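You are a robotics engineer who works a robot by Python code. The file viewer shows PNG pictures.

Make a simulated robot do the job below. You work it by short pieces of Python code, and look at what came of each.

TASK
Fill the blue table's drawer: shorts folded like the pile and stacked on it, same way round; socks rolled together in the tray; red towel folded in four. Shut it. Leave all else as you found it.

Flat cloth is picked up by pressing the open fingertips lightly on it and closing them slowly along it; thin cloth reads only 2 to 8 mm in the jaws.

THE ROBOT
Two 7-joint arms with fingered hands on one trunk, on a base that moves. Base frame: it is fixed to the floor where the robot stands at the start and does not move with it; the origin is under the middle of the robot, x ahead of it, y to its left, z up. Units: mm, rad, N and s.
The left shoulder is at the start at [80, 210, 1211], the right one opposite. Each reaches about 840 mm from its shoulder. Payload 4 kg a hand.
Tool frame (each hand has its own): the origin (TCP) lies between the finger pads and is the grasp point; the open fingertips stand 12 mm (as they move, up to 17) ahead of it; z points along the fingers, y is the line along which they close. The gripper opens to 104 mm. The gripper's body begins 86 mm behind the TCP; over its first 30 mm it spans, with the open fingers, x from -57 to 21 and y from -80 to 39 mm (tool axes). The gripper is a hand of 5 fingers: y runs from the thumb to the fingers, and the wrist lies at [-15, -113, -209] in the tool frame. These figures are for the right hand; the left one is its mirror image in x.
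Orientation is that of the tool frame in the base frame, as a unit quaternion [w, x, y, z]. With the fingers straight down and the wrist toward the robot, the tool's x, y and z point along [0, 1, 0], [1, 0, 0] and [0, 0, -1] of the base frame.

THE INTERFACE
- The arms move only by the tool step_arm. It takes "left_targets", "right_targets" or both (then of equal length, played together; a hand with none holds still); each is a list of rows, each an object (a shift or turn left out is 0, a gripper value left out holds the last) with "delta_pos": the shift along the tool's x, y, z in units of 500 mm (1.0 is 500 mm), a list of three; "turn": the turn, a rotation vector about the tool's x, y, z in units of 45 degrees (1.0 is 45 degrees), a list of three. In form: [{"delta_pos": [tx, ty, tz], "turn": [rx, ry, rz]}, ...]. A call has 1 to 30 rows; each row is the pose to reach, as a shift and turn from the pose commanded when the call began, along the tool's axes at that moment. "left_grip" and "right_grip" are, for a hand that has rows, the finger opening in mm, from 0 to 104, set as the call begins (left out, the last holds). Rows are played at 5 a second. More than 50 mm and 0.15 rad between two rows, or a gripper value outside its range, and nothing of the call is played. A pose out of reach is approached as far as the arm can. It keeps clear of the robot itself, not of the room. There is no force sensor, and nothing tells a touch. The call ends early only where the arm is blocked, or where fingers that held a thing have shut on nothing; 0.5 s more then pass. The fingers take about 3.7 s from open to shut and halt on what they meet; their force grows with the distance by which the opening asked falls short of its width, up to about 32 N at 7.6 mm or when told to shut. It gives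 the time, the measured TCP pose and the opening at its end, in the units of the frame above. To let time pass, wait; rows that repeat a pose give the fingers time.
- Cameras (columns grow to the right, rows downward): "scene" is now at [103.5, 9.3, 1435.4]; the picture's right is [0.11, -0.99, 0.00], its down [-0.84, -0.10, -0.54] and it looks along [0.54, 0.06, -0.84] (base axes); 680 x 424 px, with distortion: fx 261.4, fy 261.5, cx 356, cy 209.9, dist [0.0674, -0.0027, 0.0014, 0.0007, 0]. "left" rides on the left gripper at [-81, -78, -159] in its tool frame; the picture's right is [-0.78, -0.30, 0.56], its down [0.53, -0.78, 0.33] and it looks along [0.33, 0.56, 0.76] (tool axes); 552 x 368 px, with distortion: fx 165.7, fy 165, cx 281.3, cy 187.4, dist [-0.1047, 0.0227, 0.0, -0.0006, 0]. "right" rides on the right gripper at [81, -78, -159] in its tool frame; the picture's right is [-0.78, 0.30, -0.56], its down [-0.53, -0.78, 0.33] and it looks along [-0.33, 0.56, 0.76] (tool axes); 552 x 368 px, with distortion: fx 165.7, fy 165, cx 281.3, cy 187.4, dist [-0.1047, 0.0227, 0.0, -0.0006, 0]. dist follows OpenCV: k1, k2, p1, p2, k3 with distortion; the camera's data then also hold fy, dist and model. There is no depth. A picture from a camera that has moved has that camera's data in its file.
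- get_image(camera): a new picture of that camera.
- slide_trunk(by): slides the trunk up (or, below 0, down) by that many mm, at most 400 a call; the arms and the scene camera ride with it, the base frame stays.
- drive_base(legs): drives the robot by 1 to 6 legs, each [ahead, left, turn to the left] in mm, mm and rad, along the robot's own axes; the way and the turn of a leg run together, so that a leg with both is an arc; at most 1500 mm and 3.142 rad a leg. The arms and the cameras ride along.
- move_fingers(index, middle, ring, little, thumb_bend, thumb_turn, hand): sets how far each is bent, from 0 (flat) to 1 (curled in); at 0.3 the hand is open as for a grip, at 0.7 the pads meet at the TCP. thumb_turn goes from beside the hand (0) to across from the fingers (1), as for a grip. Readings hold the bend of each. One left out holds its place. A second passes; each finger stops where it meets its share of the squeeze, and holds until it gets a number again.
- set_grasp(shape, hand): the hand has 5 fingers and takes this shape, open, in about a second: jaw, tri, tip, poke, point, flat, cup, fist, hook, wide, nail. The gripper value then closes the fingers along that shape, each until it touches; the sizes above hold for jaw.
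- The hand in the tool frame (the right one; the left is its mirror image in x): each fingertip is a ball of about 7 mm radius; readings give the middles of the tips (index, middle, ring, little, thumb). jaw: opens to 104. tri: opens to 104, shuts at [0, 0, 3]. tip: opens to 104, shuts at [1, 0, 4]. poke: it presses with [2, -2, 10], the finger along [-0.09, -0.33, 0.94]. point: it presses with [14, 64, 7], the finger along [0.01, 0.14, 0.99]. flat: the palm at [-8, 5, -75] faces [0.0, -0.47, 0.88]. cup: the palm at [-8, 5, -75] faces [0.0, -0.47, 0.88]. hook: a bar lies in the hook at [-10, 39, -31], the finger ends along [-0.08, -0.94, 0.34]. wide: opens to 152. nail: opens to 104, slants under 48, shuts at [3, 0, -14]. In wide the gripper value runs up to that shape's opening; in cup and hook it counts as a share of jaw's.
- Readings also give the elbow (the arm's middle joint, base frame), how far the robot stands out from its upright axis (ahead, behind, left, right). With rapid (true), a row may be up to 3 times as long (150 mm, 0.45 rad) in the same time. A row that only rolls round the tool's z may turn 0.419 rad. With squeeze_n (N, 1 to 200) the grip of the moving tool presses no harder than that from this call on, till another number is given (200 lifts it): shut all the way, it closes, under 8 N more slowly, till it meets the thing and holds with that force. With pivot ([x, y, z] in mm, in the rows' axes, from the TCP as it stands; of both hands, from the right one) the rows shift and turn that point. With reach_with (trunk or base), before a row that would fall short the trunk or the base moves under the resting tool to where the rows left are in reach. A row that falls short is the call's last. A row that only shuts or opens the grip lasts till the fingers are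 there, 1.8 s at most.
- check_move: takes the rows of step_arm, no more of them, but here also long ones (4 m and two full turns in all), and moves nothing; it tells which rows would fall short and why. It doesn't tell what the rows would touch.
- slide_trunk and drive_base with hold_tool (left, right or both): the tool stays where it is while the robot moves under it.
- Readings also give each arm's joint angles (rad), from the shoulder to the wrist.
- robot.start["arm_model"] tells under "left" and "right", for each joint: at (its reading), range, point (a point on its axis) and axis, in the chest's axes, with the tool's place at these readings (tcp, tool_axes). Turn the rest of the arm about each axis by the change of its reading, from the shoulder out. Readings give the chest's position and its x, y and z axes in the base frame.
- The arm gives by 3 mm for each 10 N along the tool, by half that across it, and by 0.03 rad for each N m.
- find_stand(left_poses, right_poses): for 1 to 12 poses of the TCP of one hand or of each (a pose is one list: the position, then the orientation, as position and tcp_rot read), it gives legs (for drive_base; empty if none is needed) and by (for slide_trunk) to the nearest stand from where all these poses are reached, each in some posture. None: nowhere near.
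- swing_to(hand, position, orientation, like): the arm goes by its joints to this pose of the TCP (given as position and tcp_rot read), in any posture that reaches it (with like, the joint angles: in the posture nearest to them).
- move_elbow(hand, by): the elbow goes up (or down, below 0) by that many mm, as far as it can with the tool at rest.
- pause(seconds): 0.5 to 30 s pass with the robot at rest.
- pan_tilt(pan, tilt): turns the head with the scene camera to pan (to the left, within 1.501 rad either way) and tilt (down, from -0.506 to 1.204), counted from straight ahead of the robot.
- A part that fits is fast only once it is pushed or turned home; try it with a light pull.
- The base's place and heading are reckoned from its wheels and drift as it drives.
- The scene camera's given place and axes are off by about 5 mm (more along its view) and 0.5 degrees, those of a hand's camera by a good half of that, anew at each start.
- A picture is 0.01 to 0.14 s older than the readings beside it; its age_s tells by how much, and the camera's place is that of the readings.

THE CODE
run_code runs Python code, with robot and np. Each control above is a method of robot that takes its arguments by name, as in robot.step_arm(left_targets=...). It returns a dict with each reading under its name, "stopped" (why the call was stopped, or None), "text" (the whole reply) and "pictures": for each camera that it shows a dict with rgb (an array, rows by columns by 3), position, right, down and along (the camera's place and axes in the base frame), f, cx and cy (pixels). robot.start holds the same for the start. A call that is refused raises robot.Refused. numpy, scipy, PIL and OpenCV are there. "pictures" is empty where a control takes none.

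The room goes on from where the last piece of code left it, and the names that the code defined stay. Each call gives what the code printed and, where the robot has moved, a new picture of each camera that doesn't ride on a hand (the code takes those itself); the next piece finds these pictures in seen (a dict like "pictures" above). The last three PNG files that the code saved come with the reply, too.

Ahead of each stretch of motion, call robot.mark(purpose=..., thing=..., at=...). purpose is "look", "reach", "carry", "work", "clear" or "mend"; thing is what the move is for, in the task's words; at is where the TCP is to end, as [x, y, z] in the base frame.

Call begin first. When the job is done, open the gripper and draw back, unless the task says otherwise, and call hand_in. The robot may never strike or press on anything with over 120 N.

Request:
begin()

```text
The code runs in /workdir/runs/start0.
clock: 0.0
left_position: [327.1, 323.2, 954.1]
left_tcp_rot: [-0.001, 0.707, 0.707, 0.0]
left_opening: 103.8
left_shape: jaw
left_bend: [0.3, 0.3, 0.3, 0.3, 0.3, 0.97]
left_fingertips: [[-5.9, 58.0, 3.6], [11.0, 58.7, 3.9], [28.1, 60.0, -0.8], [43.4, 57.4, -19.0], [-0.4, -59.6, 1.2]]
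left_joint angles: [1.686, 0.234, -0.983, 2.37, 0.602, -1.869, -0.293]
left_elbow: [57.0, 267.0, 916.0]
right_position: [456.4, -2.2, 942.8]
right_tcp_rot: [0.0, 0.707, 0.707, -0.001]
right_opening: 103.8
right_shape: jaw
right_bend: [0.3, 0.3, 0.3, 0.3, 0.3, 0.97]
right_fingertips: [[6.2, 58.3, 3.1], [-10.9, 59.4, 4.0], [-28.1, 58.7, 0.9], [-43.1, 56.4, -18.8], [0.5, -59.0, 1.8]]
right_joint angles: [-0.578, 0.469, -0.07, 1.85, -0.347, -1.768, 0.482]
right_elbow: [180.0, -147.0, 933.9]
trunk travel left (down, up): [-586.0, 254.0]
robot x, y, heading: [1.9, -3.0, 0.002]
stands out: [530.0, 270.0, 380.0, 300.0]
chest position: [2.0, 1.0, 1210.8]
chest axes: [[1.0, 0.0, -0.0017], [0.0, 1.0, -0.0009], [0.0017, 0.0009, 1.0]]
head pan, tilt: [0.113, 1.0]
at 0 s; pictures: scene
```

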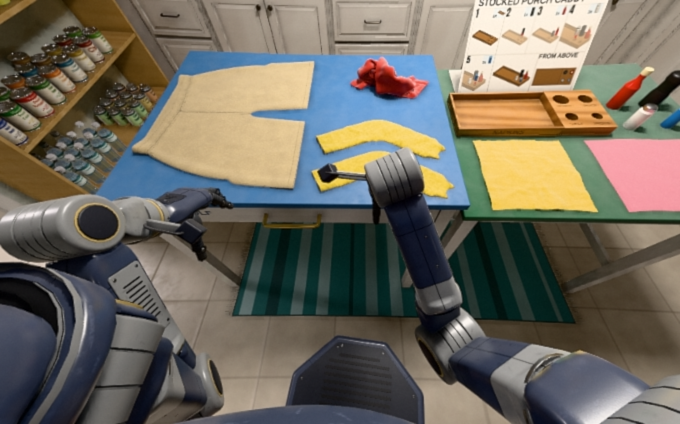

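```python
import numpy as np, cv2, json
from PIL import Image
print({k:(v if k not in('pictures',) else None) for k,v in robot.start.items() if k not in ('text',)})
p=robot.start['pictures']['scene']
print({k:v for k,v in p.items() if k!='rgb'})
Image.fromarray(p['rgb']).resize((2040,1272),Image.LANCZOS).save('s0.png')
```

```text
{'stopped': None, 'clock': 0.0, 'left_position': [327.1, 323.2, 954.1], 'left_tcp_rot': [-0.001, 0.707, 0.707, 0.0], 'left_opening': 103.8, 'left_shape': 'jaw', 'left_bend': [0.3, 0.3, 0.3, 0.3, 0.3, 0.97], 'left_fingertips': [[-5.9, 58.0, 3.6], [11.0, 58.7, 3.9], [28.1, 60.0, -0.8], [43.4, 57.4, -19.0], [-0.4, -59.6, 1.2]], 'left_joint angles': [1.686, 0.234, -0.983, 2.37, 0.602, -1.869, -0.293], 'left_elbow': [57.0, 267.0, 916.0], 'right_position': [456.4, -2.2, 942.8], 'right_tcp_rot': [0.0, 0.707, 0.707, -0.001], 'right_opening': 103.8, 'right_shape': 'jaw', 'right_bend': [0.3, 0.3, 0.3, 0.3, 0.3, 0.97], 'right_fingertips': [[6.2, 58.3, 3.1], [-10.9, 59.4, 4.0], [-28.1, 58.7, 0.9], [-43.1, 56.4, -18.8], [0.5, -59.0, 1.8]], 'right_joint angles': [-0.578, 0.469, -0.07, 1.85, -0.347, -1.768, 0.482], 'right_elbow': [180.0, -147.0, 933.9], 'trunk travel left (down, up)': [-586.0, 254.0], 'robot x, y, heading': [1.9, -3.0, 0.002], 'stands out': [530.0, 270.0, 380.0, 300.0], 'chest position': [2.0, 1.0, 1210.8], 'chest axes': [[1.0, 0.0, -0.0017], [0.0, 1.0, -0.0009], [0.0017, 0.0009, 1.0]], 'head pan, tilt': [0.113, 1.0], 'pictures': None, 'arm_model': {'left': {'at': [1.68564, 0.23422, -0.98245, 2.36946, 0.60144, -1.86995, -0.29374], 'range': [[-1.8675, 1.8675], [-1.15192, 2.16421], [-2.56563, 2.56563], [0.03491, 2.56563], [-2.86234, 2.86234], [-2.00713, 2.00713], [-3.00197, 3.00197]], 'point': [[77.9, 208.9, 70.4], [78.0, 209.0, 0.4], [75.7, 229.8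, -87.1], [55.2, 265.7, -294.0], [97.5, 279.9, -206.6], [209.9, 335.9, -45.9], [252.2, 336.1, -101.7]], 'axis': [[-0.0017, -0.0009, 1.0], [0.9934, 0.1147, 0.0017], [0.025, -0.2314, 0.9725], [0.6444, -0.74, -0.1926], [-0.5511, -0.2748, -0.7879], [0.2313, -0.9575, 0.1722], [-0.6036, -0.0025, 0.7973]], 'slides': [False, False, False, False, False, False, False], 'tcp': [323.9, 321.5, -254.9], 'tool_axes': [[-0.0006, 1.0, 0.0027], [1.0, 0.0006, 0.0023], [0.0023, 0.0027, -1.0]]}, 'right': {'at': [-0.57753, 0.46984, -0.06946, 1.84918, -0.34802, -1.76767, 0.48258], 'range': [[-1.8675, 1.8675], [-1.15192, 2.16421], [-2.56563, 2.56563], [0.03491, 2.56563], [-2.86234, 2.86234], [-2.00713, 2.00713], [-3.00197, 3.00197]], 'point': [[77.9, -211.1, 70.0], [78.0, -211.0, 0.0], [112.3, -188.7, -80.1], [178.1, -147.5, -276.3], [222.1, -111.6, -196.3], [339.3, -19.0, -57.4], [381.6, -18.9, -113.2]], 'axis': [[0.0017, 0.0009, -1.0], [0.546, -0.8378, 0.0002], [0.3808, 0.248, -0.8908], [0.5965, -0.802, 0.0317], [0.5746, 0.4543, 0.6807], [0.3697, -0.8862, 0.2794], [0.6036, 0.0005, -0.7973]], 'slides': [False, False, False, False, False, False, False], 'tcp': [453.2, -3.8, -266.4], 'tool_axes': [[0.0003, 1.0, 0.0008], [1.0, -0.0003, 0.0022], [0.0022, 0.0008, -1.0]]}}}
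{'position': array([ 103.5,    9.3, 1435.4]), 'right': array([ 1.128e-01, -9.936e-01,  7.000e-04]), 'down': array([-0.8367, -0.0954, -0.5393]), 'along': array([ 0.5359,  0.0603, -0.8421]), 'f': 261.4, 'cx': 356.0, 'cy': 209.9, 'fy': 261.5, 'dist': array([ 0.0674, -0.0027,  0.0014,  0.0007,  0.    ]), 'model': 'radial', 'age_s': 0.036}
at 0 s; pictures: none, as the robot has not moved
```

View /workdir/runs/start0/s0.png

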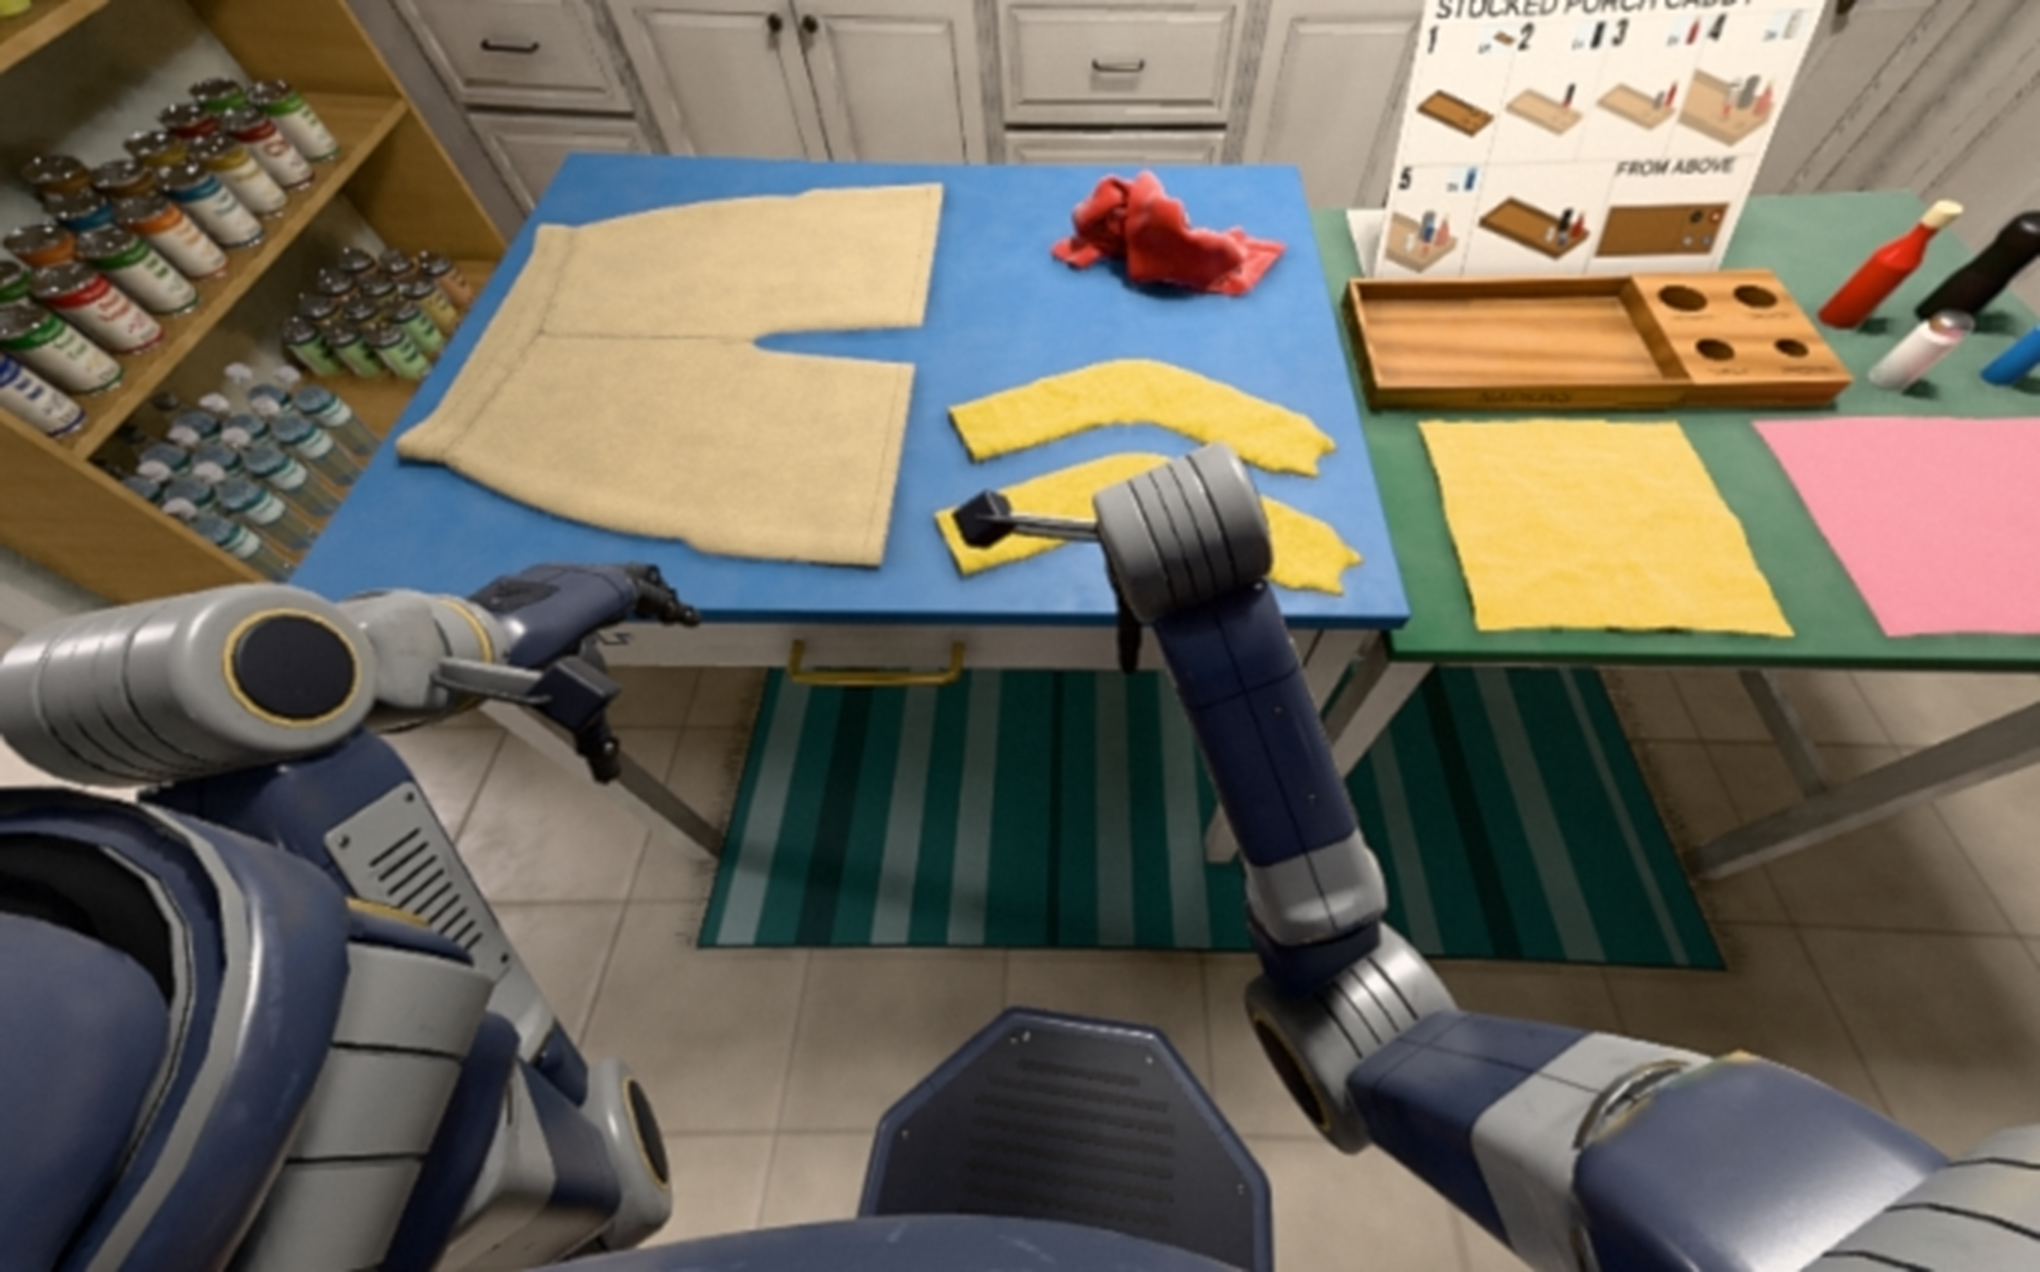

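```python
from scipy.spatial.transform import Rotation as Rot
def getp(cam):
    r=robot.get_image(camera=cam)
    return r['pictures'][cam]
def K(p): return np.array([[p['f'],0,p['cx']],[0,p.get('fy',p['f']),p['cy']],[0,0,1.]])
def RM(p):
    M=np.array([p['right'],p['down'],p['along']],float)
    U,_,Vt=np.linalg.svd(M); return U@Vt
def ray(p,uv):
    uv=np.array(uv,float).reshape(-1,1,2)
    n=cv2.undistortPointsIter(uv,K(p),np.array(p['dist'],float),None,None,(cv2.TERM_CRITERIA_COUNT|cv2.TERM_CRITERIA_EPS,100,1e-9)).reshape(-1,2)
    d=np.c_[n,np.ones(len(n))]@RM(p)
    return d/np.linalg.norm(d,axis=1,keepdims=True)
def onz(p,uv,z):
    d=ray(p,uv); o=np.array(p['position'])
    return np.squeeze(o+d*((z-o[2])/d[:,2])[:,None])
def proj(p,X):
    X=np.array(X,float).reshape(-1,3); c=(X-p['position'])@RM(p).T
    uv,_=cv2.projectPoints(c,np.zeros(3),np.zeros(3),K(p),np.array(p['dist'],float))
    return np.squeeze(uv)
def tri(*obs):
    A=np.zeros((3,3));b=np.zeros(3);L=[]
    for p,uv in obs:
        d=ray(p,uv)[0];o=np.array(p['position']);M=np.eye(3)-np.outer(d,d);A+=M;b+=M@o;L.append((M,o))
    X=np.linalg.solve(A,b)
    return X.round(1),[round(float(np.linalg.norm(M@(X-o))),1) for M,o in L]
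def big(p,name,s=3,box=None):
    im=Image.fromarray(p['rgb'])
    if box: im=im.crop(box)
    im.resize((int(im.width*s),int(im.height*s)),Image.BICUBIC).save(name)
np.set_printoptions(suppress=True,precision=1,linewidth=160)
S0=getp('scene');L0=getp('left');R0=getp('right')
big(L0,'l.png');big(R0,'r.png')
print(L0['position'],R0['position'])
```

```text
[ 248.1  241.6 1113.1] [ 378.7   79.1 1102.7]
at 0 s; pictures: l.png, r.png
```

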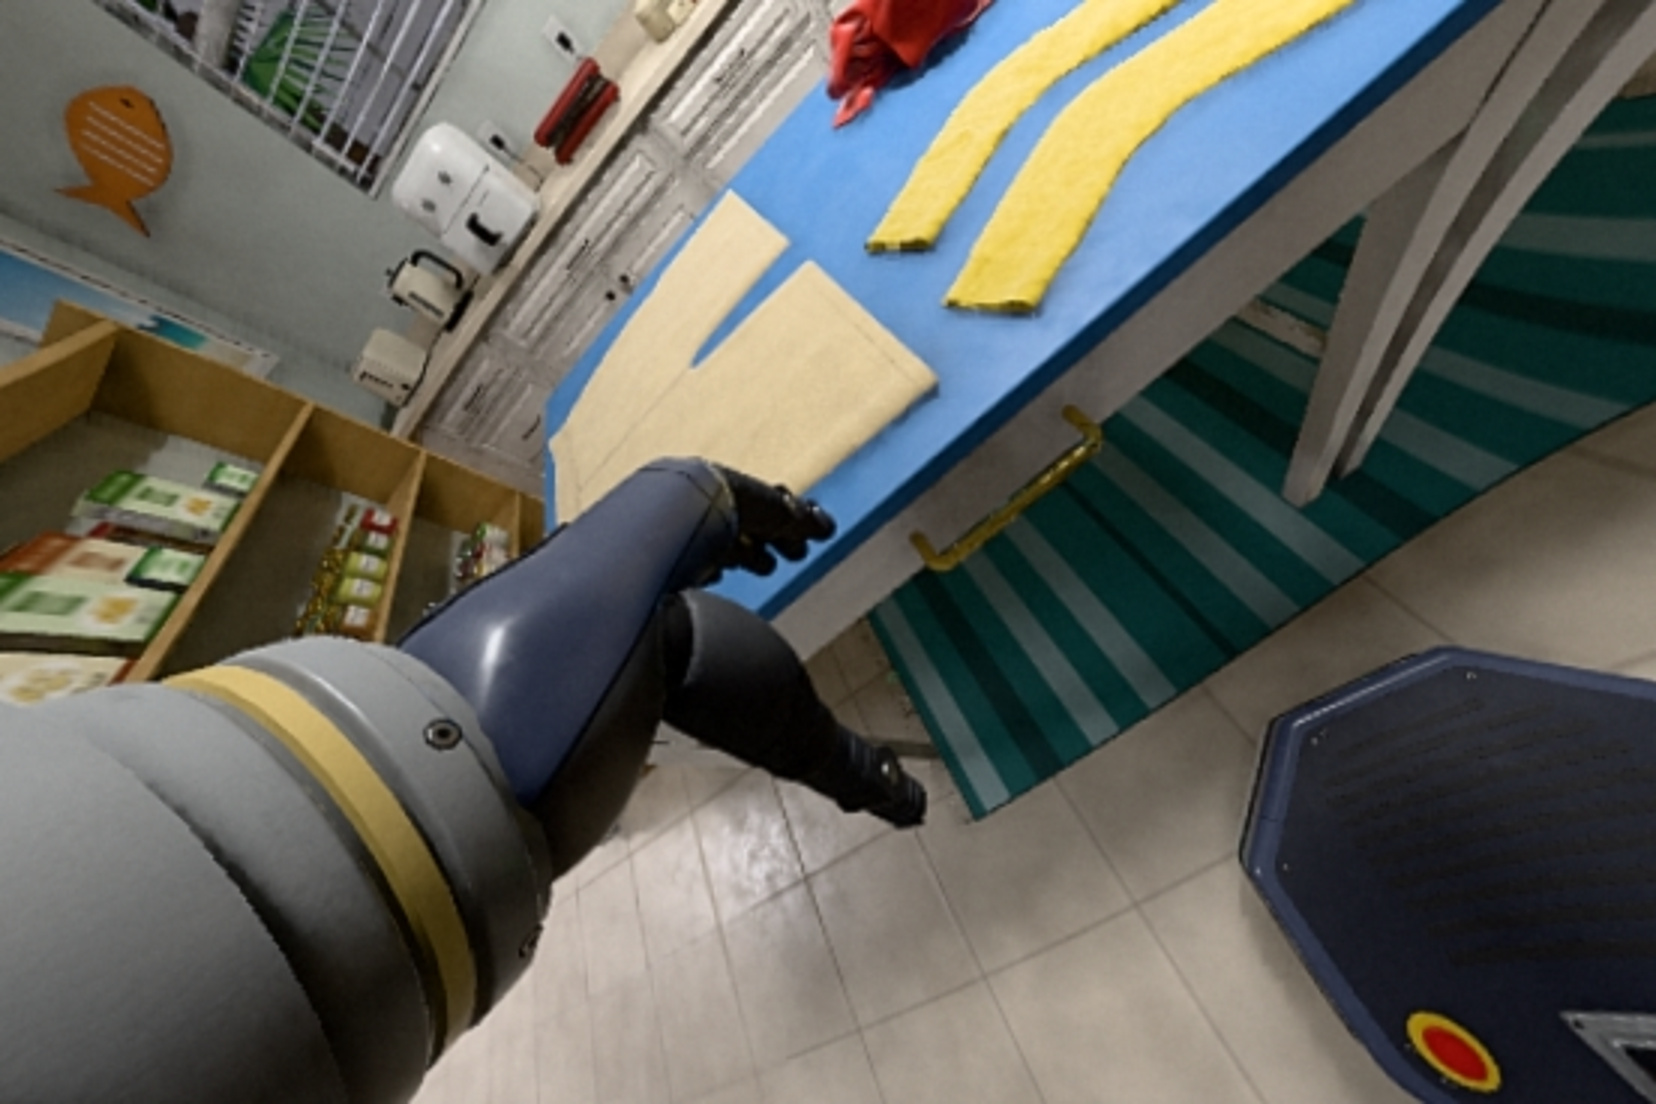

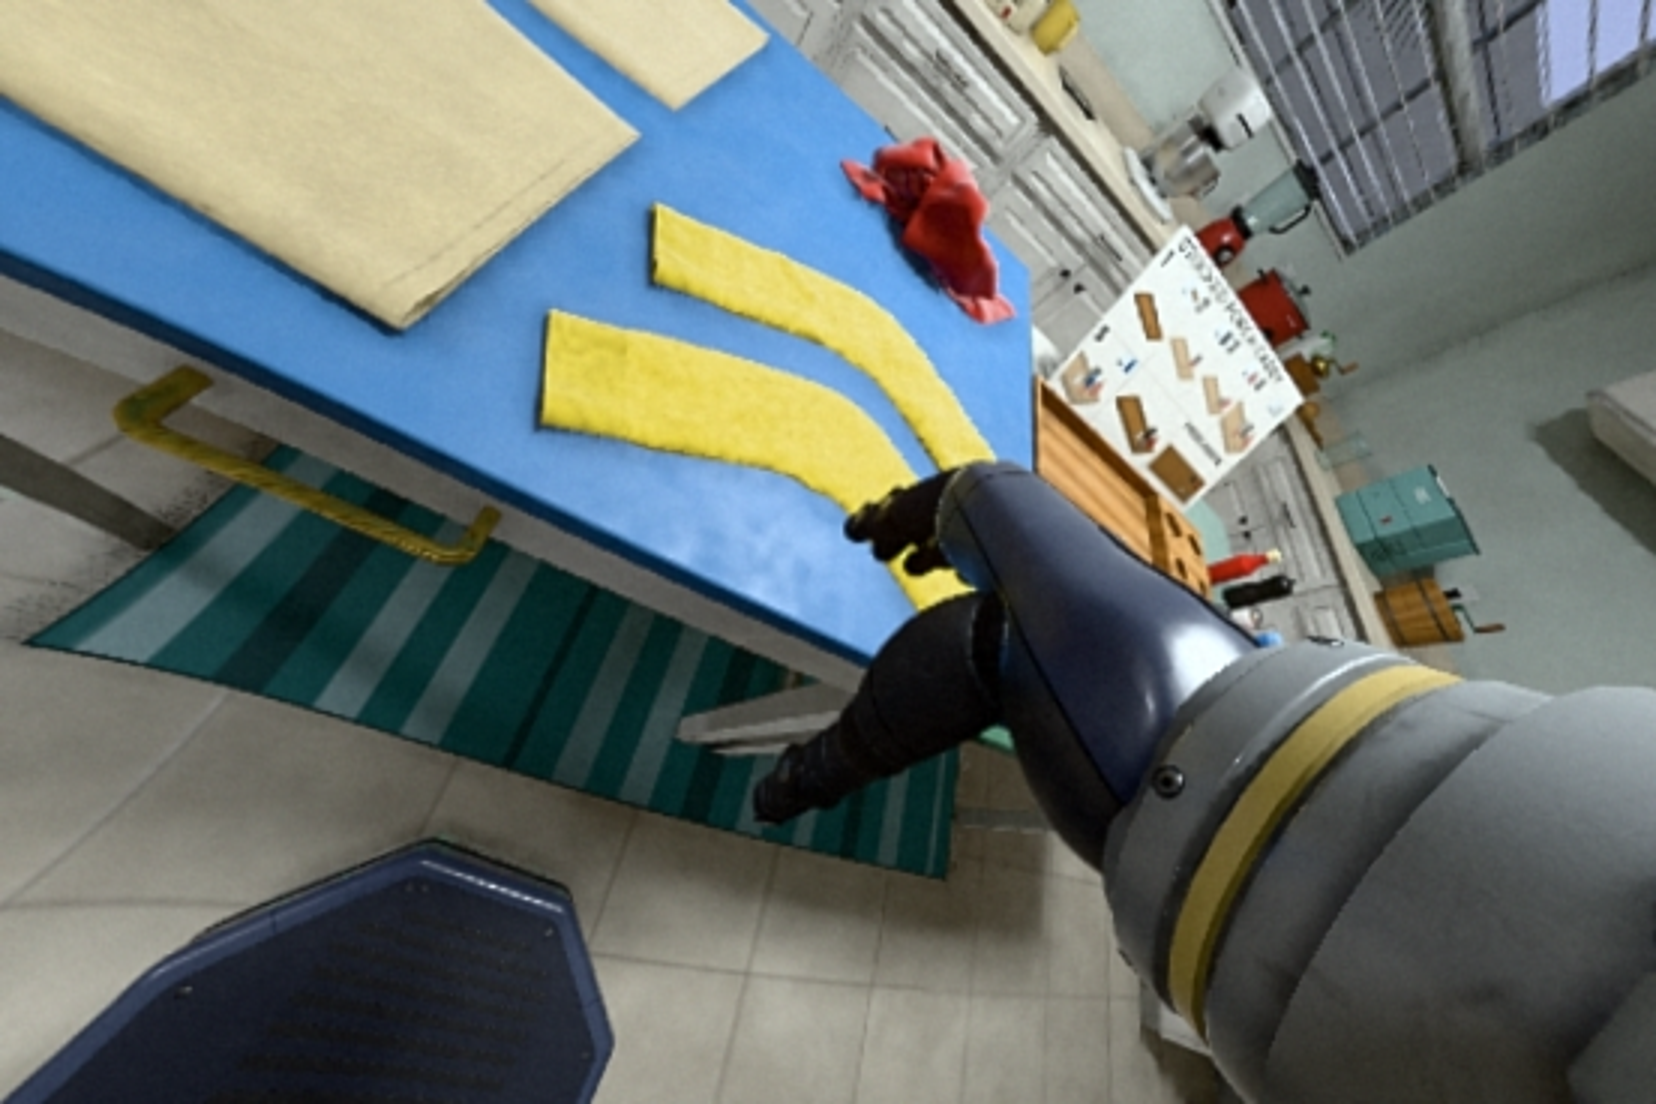

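```python
def q(x,y,s=3,o=(0,0)): return ((x+.5)/s-.5+o[0],(y+.5)/s-.5+o[1])
pts={
'hem near':((881,565),(938,383),(402,330)),
'hem near in':((914,365),(809,261),(640,135)),
'hem far in':((923,325),(790,243),(676,110)),
'hem far':((942,184),(730,189),(769,38)),
'sock2 cuff far':((935,513),(945,303),(551,310)),
'sock2 cuff near':((961,575),(1035,308),(541,427)),
'sock1 cuff far':((948,409),(866,247),(655,204)),
'sock1 cuff near':((972,461),(934,247),(654,283)),
'handle L corner':((797,678),(940,562),(127,417)),
'handle R corner':((953,678),(1095,438),(460,556)),
'handle L foot':((798,645),(918,538),(197,378)),
'handle R foot':((958,647),(1070,412),(490,515)),
}
for k,(a,b,c) in pts.items():
    print(k,tri((S0,q(*a)),(L0,q(*b)),(R0,q(*c))),tri((L0,q(*b)),(R0,q(*c))))
```

```text
hem near (array([529.9, 236.6, 846.1]), [2.0, 0.8, 1.3]) (array([528.6, 237.2, 846.6]), [0.1, 0.1])
hem near in (array([810.7, 268.8, 844. ]), [4.1, 0.3, 4.2]) (array([799.6, 268.1, 848.8]), [0.9, 0.9])
hem far in (array([884.7, 276. , 841.6]), [5.3, 0.4, 5.0]) (array([870. , 275.4, 847.5]), [0.5, 0.5])
hem far (array([1171.8,  310. ,  846.5]), [6.3, 1.9, 7.0]) (array([1139.9,  307.3,  855.4]), [2.1, 2.1])
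sock2 cuff far (array([593.3, 197.2, 850.9]), [2.5, 1.4, 1.8]) (array([590.2, 197.4, 852.3]), [0.6, 0.6])
sock2 cuff near (array([522.6, 156.3, 853.3]), [0.7, 0.2, 0.8]) (array([522.6, 156.1, 852.9]), [0.5, 0.5])
sock1 cuff far (array([741.3, 214.7, 848.7]), [2.8, 0.3, 3.0]) (array([733.9, 214.8, 852.2]), [0.7, 0.7])
sock1 cuff near (array([667.9, 172.8, 848.6]), [2.5, 2.1, 1.1]) (array([664.1, 172.4, 850. ]), [0.8, 0.8])
handle L corner (array([448.3, 315.5, 765.1]), [2.5, 0.4, 2.9]) (array([448.6, 315.9, 766.6]), [1.6, 1.6])
handle R corner (array([467.9, 165.5, 759.6]), [1.9, 0.8, 1.8]) (array([468.1, 165.6, 761.6]), [0.9, 0.9])
handle L foot (array([484. , 324.5, 760.6]), [1.5, 1.7, 0.3]) (array([483.8, 324.3, 759.8]), [1.0, 1.0])
handle R foot (array([498.9, 166.8, 764.5]), [1.2, 0.5, 1.5]) (array([498.2, 167.3, 766. ]), [0.9, 0.9])
at 0 s; pictures: none, as the robot has not moved
```

```python
def topview(p,z,xr,yr,s=1.2,name=None,frame=None,grid=100):
    # image up = +x, left = +y ; frame=(origin xy, angle) optional
    H=int((xr[1]-xr[0])*s);W=int((yr[1]-yr[0])*s)
    xs=xr[1]-(np.arange(H)+.5)/s; ys=yr[1]-(np.arange(W)+.5)/s
    X,Y=np.meshgrid(xs,ys,indexing='ij')
    if frame is not None:
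        (ox,oy),a=frame; c,sn=np.cos(a),np.sin(a)
        X,Y=ox+c*X-sn*Y,oy+sn*X+c*Y
    P=np.stack([X,Y,np.full_like(X,z)],-1).reshape(-1,3)
    c=(P-p['position'])@RM(p).T
    zz=np.where(c[:,2]>1,c[:,2],np.nan)
    x=c[:,0]/zz;y=c[:,1]/zz;r2=x*x+y*y;k1,k2,p1,p2,k3=p['dist']
    rad=1+k1*r2+k2*r2*r2
    u=p['f']*(x*rad+2*p1*x*y+p2*(r2+2*x*x))+p['cx'];v=p['fy']*(y*rad+p1*(r2+2*y*y)+2*p2*x*y)+p['cy']
    u=np.nan_to_num(u,nan=-10);v=np.nan_to_num(v,nan=-10)
    im=cv2.remap(np.ascontiguousarray(p['rgb']),u.reshape(H,W).astype('f4'),v.reshape(H,W).astype('f4'),cv2.INTER_CUBIC)
    raw=im.copy()
    if grid:
        ov=im.copy()
        for gx in range(int(np.ceil(xr[0]/grid))*grid,int(xr[1])+1,grid):
            r=int((xr[1]-gx)*s);cv2.line(ov,(0,r),(W,r),(255,255,255),1)
        for gy in range(int(np.ceil(yr[0]/grid))*grid,int(yr[1])+1,grid):
            r=int((yr[1]-gy)*s);cv2.line(ov,(r,0),(r,H),(255,255,255),1)
        im=cv2.addWeighted(im,.7,ov,.3,0)
        for gx in range(int(np.ceil(xr[0]/grid))*grid,int(xr[1])+1,grid):
            r=int((xr[1]-gx)*s);cv2.putText(im,str(gx),(2,r-2),0,.5,(255,255,255),1,cv2.LINE_AA)
        for gy in range(int(np.ceil(yr[0]/grid))*grid,int(yr[1])+1,grid):
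            r=int((yr[1]-gy)*s);cv2.putText(im,str(gy),(r+2,14),0,.5,(255,255,255),1,cv2.LINE_AA)
    if name: Image.fromarray(im).save(name)
    return raw
topview(S0,843,(350,1350),(-400,950),1.2,'t.png')
for n,uv in dict(FL=(288,586),FR=(1409,615),BR=(1298,166),BL=(568,153),F1=(700,610),F2=(1100,614)).items(): print(n,onz(S0,q(*uv),840))
```

```text
FL [451.8 743.6 840. ]
FR [ 534.1 -250.8  840. ]
BR [1283.9 -178.3  840. ]
BL [1181.8  826.7  840. ]
F1 [466.9 386.1 840. ]
F2 [503.6  25.8 840. ]
at 0 s; pictures: t.png
```

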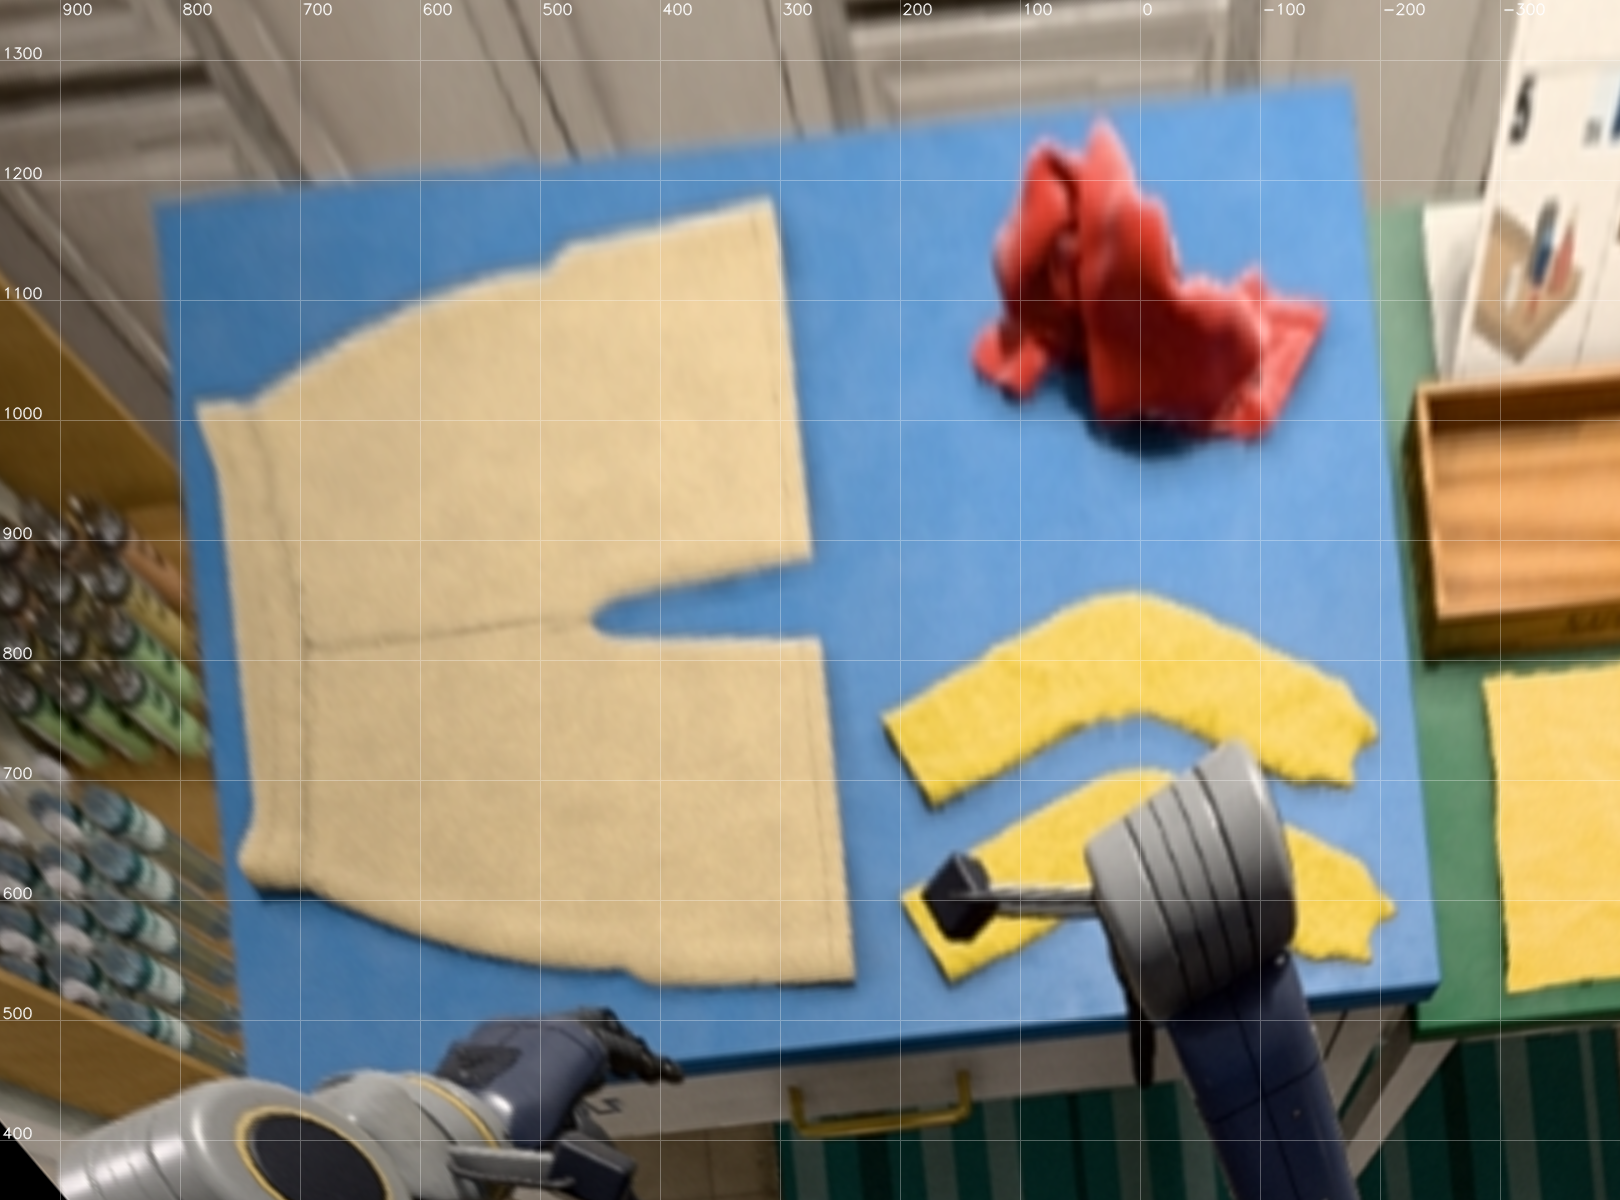

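```python
print(tri((S0,q(1010,1008)),(L0,q(1272,718))),tri((S0,q(1160,1025)),(L0,q(1447,648))))
print(tri((R0,q(432,842)),(L0,q(1272,718))),tri((R0,q(568,888)),(L0,q(1447,648))))
for z in (200,250,300): print('column',onz(L0,q(1562,1010),z),'estop',onz(L0,q(1452,1052),z))
AM=robot.start['arm_model']
for h in AM:
    P=np.array(AM[h]['point']);print(h,[round(float(np.linalg.norm(P[i+1]-P[i])),1) for i in range(6)],np.linalg.norm(P[3]-P[1]),np.linalg.norm(P[5]-P[3]),np.linalg.norm(P[5]-AM[h]['tcp']))
    Rt=np.array(AM[h]['tool_axes']).T
    print([(Rt.T@(P[i]-AM[h]['tcp'])).round(1) for i in (5,6)],Rt.T@AM[h]['axis'][6])
print([m for m in dir(robot) if not m.startswith('_')])
big(S0,'c.png',8,(150,180,480,250))
```

```text
(array([252.3, 107.3, 214.2]), [2.1, 2.1]) (array([245.9, -95.6, 261.8]), [2.0, 2.0])
(array([254.9, 104.6, 199.4]), [0.7, 0.7]) (array([255.9, -84.9, 265.2]), [14.2, 14.2])
column [-71.4  72.4 200. ] estop [-97.3 175.9 200. ]
column [-53.9  81.7 250. ] estop [-78.4 179.5 250. ]
column [-36.4  91.  300. ] estop [-59.4 183.1 300. ]
left [70.0, 90.0, 211.0, 98.1, 203.9, 70.0] 300.67605491625034 300.68877597941696 238.50442343906326
[array([  15. , -113.5, -209.2]), array([  15.1,  -71.3, -153.3])] [ 0.  -0.6 -0.8]
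right [70.0, 89.9, 211.0, 98.1, 204.0, 70.0] 300.6558663987783 300.6907048779526 238.50628922525289
[array([ -15.1, -113.4, -209.3]), array([ -15. ,  -71.3, -153.4])] [0.  0.6 0.8]
['Refused', 'start']
at 0 s; pictures: none, as the robot has not moved
```

```python
print('shelf',tri((S0,q(405,100)),(L0,q(422,450))),tri((S0,q(500,262)),(L0,q(518,493))))
for z in (0,400,700): print(z,onz(S0,q(290,585),z),onz(S0,q(80,455),z))
print('leg R foot',onz(S0,q(1218,860),0),onz(L0,q(1297,503),0),onz(R0,q(680,730),0),'leg L',onz(S0,q(720,850),0),onz(R0,q(160,545),0))
TH=0.101; T0=np.array([481.5,243.0])
RT=Rot.from_euler('z',TH).as_matrix()
def t2b(p):
    p=np.array(p,float); return p@RT.T+np.r_[T0,0]
def b2t(p):
    p=np.array(p,float); return (p-np.r_[T0,0])@RT
for n,p in dict(hL=[448.4,315.7,764],hR=[468,165.5,761],fL=[484,324.4,760],fR=[498.6,167,765],FL=[451.8,743.6,840],FR=[534,-251,840],BR=[1284,-178,840],BL=[1182,827,840],rob=[2,-3,0]).items(): print(n,b2t(p))
def FK(h,qq):
    m=AM[h];R=np.eye(3);t=np.zeros(3);pts=[]
    for i in range(7):
        p=np.array(m['point'][i]);a=np.array(m['axis'][i]);a=a/np.linalg.norm(a)
        pts.append(R@p+t)
        Ri=Rot.from_rotvec(a*(qq[i]-m['at'][i])).as_matrix()
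        t=R@(p-Ri@p)+t;R=R@Ri
    Rt=np.array(m['tool_axes']).T
    return R@np.array(m['tcp'])+t,R@Rt,pts
for h in AM:
    print(h,FK(h,[0]*7)[0],np.round(FK(h,[0]*7)[2]))
```

```text
shelf (array([948.3, 833.1, 997.8]), [26.9, 26.9]) (array([858.4, 760.1, 885.8]), [23.5, 23.5])
0 [ 946.1 1777.4    0. ] [1240.4 2434.     0. ]
400 [ 711.3 1284.7  400. ] [ 923.6 1758.3  400. ]
700 [535.2 915.1 700. ] [ 686.  1251.5  700. ]
leg R foot [ 556.4 -212.7    0. ] [ 564.2 -202.3    0. ] [ 569.2 -186.9    0. ] leg L [476.1 688.7   0. ] [462.7 690.8   0. ]
hL [-25.6  75.7 764. ]
hR [-21.2 -75.7 761. ]
fL [ 10.7  80.7 760. ]
fR [  9.3 -77.3 765. ]
FL [ 20.9 501.  840. ]
FR [   2.4 -496.8  840. ]
BR [ 756.  -499.8  840. ]
BL [755.8 510.4 840. ]
rob [-501.9 -196.4    0. ]
left [  44.2  194.7 -835.1] [[  78.  209.   70.]
 [  78.  209.    0.]
 [  78.  209.  -90.]
 [  59.  209. -300.]
 [  79.  209. -396.]
 [  79.  210. -600.]
 [  79.  210. -670.]]
right [  44.1 -195.3 -835.4] [[  78. -211.   70.]
 [  78. -211.    0.]
 [  78. -211.  -90.]
 [  59. -211. -300.]
 [  79. -211. -396.]
 [  79. -211. -600.]
 [  79. -210. -670.]]
at 0 s; pictures: none, as the robot has not moved
```

```python
for a in [(405,100),(500,262)]:
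    for b in [(307,403),(422,450),(518,493),(115,325)]:
        print(a,b,tri((S0,q(*a)),(L0,q(*b))))
ST=dict(robot.start)
def upd(r):
    for k,v in r.items():
        if k not in('pictures','text'): ST[k]=v
    return r
def quat2R(qv): return Rot.from_quat([qv[1],qv[2],qv[3],qv[0]]).as_matrix()
def R2quat(R):
    x=Rot.from_matrix(R).as_quat(); return [float(x[3]),float(x[0]),float(x[1]),float(x[2])]
RDOWN=np.array([[0,1,0],[1,0,0],[0,0,-1.]]).T
def ori(yaw=0,pitch=0,roll=0):
    # in table frame; degrees. pitch>0 tips fingers toward tool +y (forward when yaw=0); yaw about vertical (left +); roll about heading axis
    return Rot.from_euler('z',yaw,degrees=True).as_matrix()@Rot.from_euler('x',roll,degrees=True).as_matrix()@Rot.from_euler('y',-pitch,degrees=True).as_matrix()@RDOWN
from scipy.optimize import least_squares
def IK(h,p,R,q0=None,tries=1):
    rg=np.array(AM[h]['range']); best=None
    for k in range(tries):
        x0=np.array(ST[h+'_joint angles'] if q0 is None else q0,float) if k==0 else np.random.uniform(rg[:,0],rg[:,1])*.7
        x0=np.clip(x0,rg[:,0]+.03,rg[:,1]-.03)
        def f(x):
            a,b,_=FK(h,x); return np.r_[a-p,200*Rot.from_matrix(R.T@b).as_rotvec(),.3*(x-x0)]
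        s=least_squares(f,x0,bounds=(rg[:,0]+.02,rg[:,1]-.02),max_nfev=60)
        e=np.linalg.norm(s.fun[:6])
        if best is None or e<best[1]: best=(s.x,e)
        if e<1: break
    return best
print(ori(0,70))
for d in (540,400,300,200,150):
    for yy in (-100,-170):
        x,e=IK('right',np.array([d,yy,762-1211.]),ori(0,65),tries=3); print(d,yy,np.round(x*57.3),round(e,1),np.round(FK('right',x)[2][3]))
```

```text
(405, 100) (307, 403) (array([ 697.8,  605.3, 1123.2]), [31.0, 31.0])
(405, 100) (422, 450) (array([948.3, 833.1, 997.8]), [26.9, 26.9])
(405, 100) (518, 493) (array([2102.2, 1892.1,  414.3]), [15.3, 15.3])
(405, 100) (115, 325) (array([ 580.3,  497.7, 1182.2]), [32.3, 32.3])
(500, 262) (307, 403) (array([ 527.6,  453.8, 1118.5]), [29.6, 29.6])
(500, 262) (422, 450) (array([ 623.4,  541.6, 1051.7]), [27.1, 27.1])
(500, 262) (518, 493) (array([858.4, 760.1, 885.8]), [23.5, 23.5])
(500, 262) (115, 325) (array([ 471.7,  402. , 1157.7]), [30.6, 30.6])
[[ 0.   0.3  0.9]
 [ 1.   0.   0. ]
 [ 0.   0.9 -0.3]]
540 -100 [-30.   2.   8.  51.  28.  53. -23.] 0.0 [  69. -213. -301.]
540 -170 [-17.  -1.  10.  54.   9.  49.  -7.] 0.0 [  52. -215. -300.]
400 -100 [ -80.  -19.   14.   66. -112.  -78.  138.] 0.0 [  52. -324. -277.]
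400 -170 [ -92.  -30.   18.   69. -102.  -84.  143.] 0.0 [  79. -379. -249.]
300 -100 [ -79.  -23.   -8.   69. -104.  -97.  134.] 0.0 [  54. -344. -269.]
300 -170 [ -65.  -34.   -5.   71. -115.  -90.  144.] 0.0 [   4. -377. -239.]
200 -100 [ -69.  -22.  -34.   64. -100. -114.  132.] 0.0 [  43. -333. -272.]
200 -170 [ -73.  -32.  -27.   67. -102. -114.  140.] 0.0 [  37. -379. -246.]
150 -100 [ -46.  -27.  -48.   59. -111. -114.  134.] 0.0 [ -13. -326. -262.]
150 -170 [ -55.  -35.  -36.   62. -112. -114.  142.] 0.0 [ -19. -370. -236.]
at 0 s; pictures: none, as the robot has not moved
```

```python
from scipy.spatial.transform import Slerp
from scipy.interpolate import PchipInterpolator
CMD={}
def meas(h): return np.array(ST[h+'_position'],float),quat2R(ST[h+'_tcp_rot'])
def sync(hs=('left','right')):
    for h in hs: CMD[h]=meas(h)
sync()
def cur(h):
    p,R=CMD[h]; return b2t(p),RT.T@R
def mt(h): return b2t(meas(h)[0])
def robt():
    x,y,a=ST['robot x, y, heading']; return np.r_[b2t([x,y,0])[:2],a-TH]
def mark(purpose,thing,at): robot.mark(purpose=purpose,thing=thing,at=[round(float(v),1) for v in t2b(at)])
def dense(start,wps,smooth=True,N=400):
    Ps=[start[0]]+[np.array(w[0],float) for w in wps];Rs=[start[1]]
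    for w in wps: Rs.append(Rs[-1] if w[1] is None else w[1])
    c=[0]
    for i in range(1,len(Ps)):
        c.append(c[-1]+max(np.linalg.norm(Ps[i]-Ps[i-1]),333*Rot.from_matrix(Rs[i-1].T@Rs[i]).magnitude(),1e-3))
    c=np.array(c);u=np.linspace(0,c[-1],N)
    P=PchipInterpolator(c,np.array(Ps))(u) if smooth and len(Ps)>2 else np.array([np.interp(u,c,np.array(Ps)[:,k]) for k in range(3)]).T
    Q=Slerp(c,Rot.from_matrix(np.array(Rs)))(np.clip(u,0,c[-1]))
    ds=np.maximum(np.linalg.norm(np.diff(P,axis=0),axis=1),333*(Q[:-1].inv()*Q[1:]).magnitude())
    return P,Q,np.r_[0,np.cumsum(ds+1e-9)]
def profile(n,ease=True):
    if not ease or n<3: return np.arange(1,n+1)/n
    w=np.ones(n); w[0]=.55; w[-1]=.4
    if n>5: w[-2]=.75
    return np.cumsum(w)/w.sum()
def plan(paths,step=42,n=None,ease=True,smooth=True):
    D={h:dense(cur(h),w,smooth) for h,w in paths.items()}
    L=max(d[2][-1] for d in D.values())
    if n is None:
        n=1
        while np.diff(np.r_[0,profile(n,ease)]).max()*L>step: n+=1
    fr=profile(n,ease);out={}
    for h,(P,Q,s) in D.items():
        u=np.interp(fr*s[-1],s,np.arange(len(s)))
        pp=np.array([np.interp(u,np.arange(len(s)),P[:,k]) for k in range(3)]).T
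        RR=Slerp(np.arange(len(s)),Q)(u).as_matrix()
        out[h]=list(zip(pp,RR))
    return out
def torows(h,poses):
    p0,R0=cur(h)
    return [{'delta_pos':[float(v) for v in R0.T@(p-p0)/500],'turn':[float(v) for v in Rot.from_matrix(R0.T@R).as_rotvec()/(np.pi/4)]} for p,R in poses]
def status(hs=('left','right')):
    for h in hs:
        p,R=meas(h); 
        print(h,'at',b2t(p),'err',b2t(p)-cur(h)[0],'ang',round(np.degrees(Rot.from_matrix(CMD[h][1].T@R).magnitude()),1),'open',ST[h+'_opening'],'elbow',b2t(ST[h+'_elbow']).round(),'q',np.degrees(ST[h+'_joint angles']).round())
def play(poses,grip=None,quiet=False,**kw):
    grip=grip or {}
    n=len(next(iter(poses.values())))
    k=int(np.ceil(n/30)); m=int(np.ceil(n/k))
    for i in range(0,n,m):
        a=dict(kw)
        for h in poses:
            a[h+'_targets']=torows(h,poses[h][i:i+m])
            if h in grip and i==0: a[h+'_grip']=grip[h]
        r=upd(robot.step_arm(**a))
        if r['stopped']:
            print('STOPPED:',r['stopped']); sync(list(poses)); status(list(poses)); return False
        for h in poses:
            p,R=poses[h][i:i+m][-1]; CMD[h]=(t2b(p),RT@R)
    if not quiet: status(list(poses))
    return True
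def go(left=None,right=None,lg=None,rg=None,step=42,n=None,ease=True,smooth=True,quiet=False,**kw):
    paths={h:w for h,w in (('left',left),('right',right)) if w is not None}
    g={h:v for h,v in (('left',lg),('right',rg)) if v is not None}
    return play(plan(paths,step,n,ease,smooth),g,quiet,**kw)
def check(left=None,right=None,n=20):
    paths={h:w for h,w in (('left',left),('right',right)) if w is not None}
    ps=plan(paths,n=n,ease=False)
    r=robot.check_move(**{h+'_targets':torows(h,ps[h]) for h in ps}); print(r['text'][:700]); return r
def drive_to(x,y,a=0,**kw):
    r0=robt(); d=Rot.from_euler('z',-r0[2]).apply([x-r0[0],y-r0[1],0]); da=a-r0[2]
    # an arc leg: undo the mean turn
    d=Rot.from_euler('z',-da/2).apply(d)
    r=upd(robot.drive_base(legs=[[float(d[0]),float(d[1]),float(da)]],**kw)); sync()
    print('stopped',r['stopped'],'robot',np.round(robt(),3).tolist()); return r
mark('reach','drawer handle',[-165,150,943])
r=drive_to(-620,150,0); print(r['text'])
```

```text
stopped None robot [-616.174, 159.34, -0.006]
clock: 2.8
left_position: [143.9, 690.9, 954.0]
left_tcp_rot: [-0.001, 0.67, 0.742, -0.001]
left_opening: 103.8
left_shape: jaw
left_bend: [0.3, 0.3, 0.3, 0.3, 0.3, 0.97]
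left_fingertips: [[-5.9, 58.0, 3.6], [11.0, 58.7, 3.9], [28.1, 60.0, -0.8], [43.4, 57.4, -19.0], [-0.4, -59.6, 1.2]]
left_joint angles: [1.684, 0.236, -0.981, 2.368, 0.602, -1.871, -0.291]
left_elbow: [-119.0, 607.0, 916.9]
right_position: [305.1, 380.0, 943.0]
right_tcp_rot: [0.001, 0.67, 0.742, -0.002]
right_opening: 103.8
right_shape: jaw
right_bend: [0.3, 0.3, 0.3, 0.3, 0.3, 0.97]
right_fingertips: [[6.2, 58.3, 3.1], [-10.9, 59.4, 4.0], [-28.1, 58.7, 0.9], [-43.1, 56.4, -18.8], [0.5, -59.0, 1.8]]
right_joint angles: [-0.578, 0.469, -0.07, 1.85, -0.347, -1.77, 0.482]
right_elbow: [45.0, 208.0, 934.0]
trunk travel left (down, up): [-586.0, 254.0]
robot x, y, heading: [-147.6, 339.4, 0.095]
stands out: [530.0, 270.0, 390.0, 300.0]
chest position: [-147.2, 338.0, 1210.8]
chest axes: [[0.995, 0.1003, -0.0014], [-0.1003, 0.995, -0.0016], [0.0012, 0.0017, 1.0]]
head pan, tilt: [0.113, 1.0]
at 3 s; pictures: scene
```

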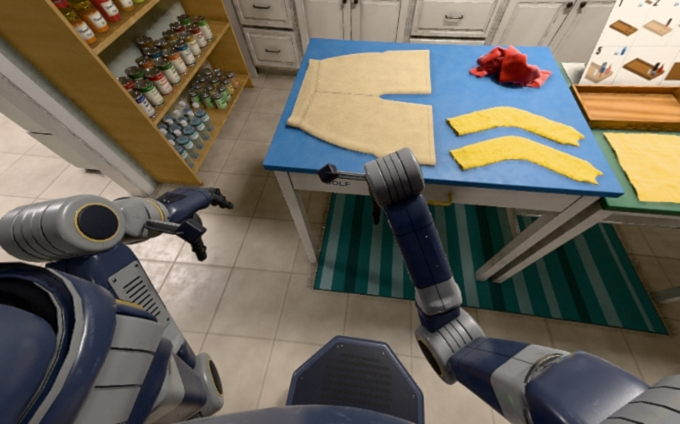

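```python
ZT=840.
def tv(p,name=None,z=None,xr=(-100,800),yr=(-550,550),s=1.4,grid=100):
    return topview(p,ZT+3 if z is None else z,xr,yr,s,name,(T0,TH),grid)
def edges(p,z=None,show=True):
    xr=(-60,820);yr=(-560,560)
    im=tv(p,None,ZT if z is None else z,xr,yr,1,0).astype(float)
    im=cv2.GaussianBlur(im,(0,0),1.2)
    bl=im[...,2]-im[...,0]
    isb=(bl>55)&(im[...,2]>110)
    out={}
    def scan(name,coords,fn):
        P=[]
        for c in coords:
            r=fn(c)
            if r is not None:P.append((c,r))
        P=np.array(P)
        if len(P)<8: out[name]=None;return
        keep=np.ones(len(P),bool)
        k=[0,np.median(P[:,1])]
        for t in (25,12,6,4,3):
            keep=np.abs(np.polyval(k,P[:,0])-P[:,1])<t
            if keep.sum()<5: out[name]=None;return
            k=np.polyfit(P[keep,0],P[keep,1],1)
        out[name]=(k,int(keep.sum()),P[keep])
    def ed(sig,inb,pos):
        # sig runs from inside to outside
        g=sig[:-4]-sig[4:]; ok=np.array([inb[max(i-7,0)] for i in range(len(g))])
        g=g*ok; i=int(np.argmax(g))
        if g[i]<14 or i<1 or i>len(g)-2: return None
        return pos[i+2]
    row=lambda x:int(xr[1]-x); col=lambda y:int(yr[1]-y)
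    xs=np.arange(35,-35,-1.);scan('front',range(-480,481,10),lambda y:ed(im[[row(x) for x in xs],col(y),2],isb[[row(x) for x in xs],col(y)],xs))
    xb=np.arange(715,795,1.);scan('back',range(-480,481,10),lambda y:ed(bl[[row(x) for x in xb],col(y)],isb[[row(x) for x in xb],col(y)],xb))
    yl=np.arange(465,545,1.);scan('left',range(20,740,10),lambda x:ed(bl[row(x),[col(y) for y in yl]],isb[row(x),[col(y) for y in yl]],yl))
    yr_=-yl;scan('right',range(20,740,10),lambda x:ed(bl[row(x),[col(y) for y in yr_]],isb[row(x),[col(y) for y in yr_]],yr_))
    if show:
        for k,v in out.items():
            print(k,None if v is None else ('slope %.4f at0 %.1f n %d'%(v[0][0],v[0][1],v[1])))
    return out
S1=getp('scene');L1=getp('left');R1=getp('right')
edges(S0);edges(S1);tv(S1,'t.png');big(R1,'r.png');big(L1,'l.png')
```

```text
front slope 0.0004 at0 1.9 n 51
back slope 0.0022 at0 760.1 n 74
left slope 0.0079 at0 504.7 n 71
right slope -0.0002 at0 -498.9 n 72
front slope -0.0063 at0 -2.3 n 73
back slope -0.0052 at0 757.8 n 75
left slope 0.0096 at0 508.4 n 72
right slope 0.0020 at0 -495.2 n 71
at 3 s; pictures: t.png, r.png, l.png
```

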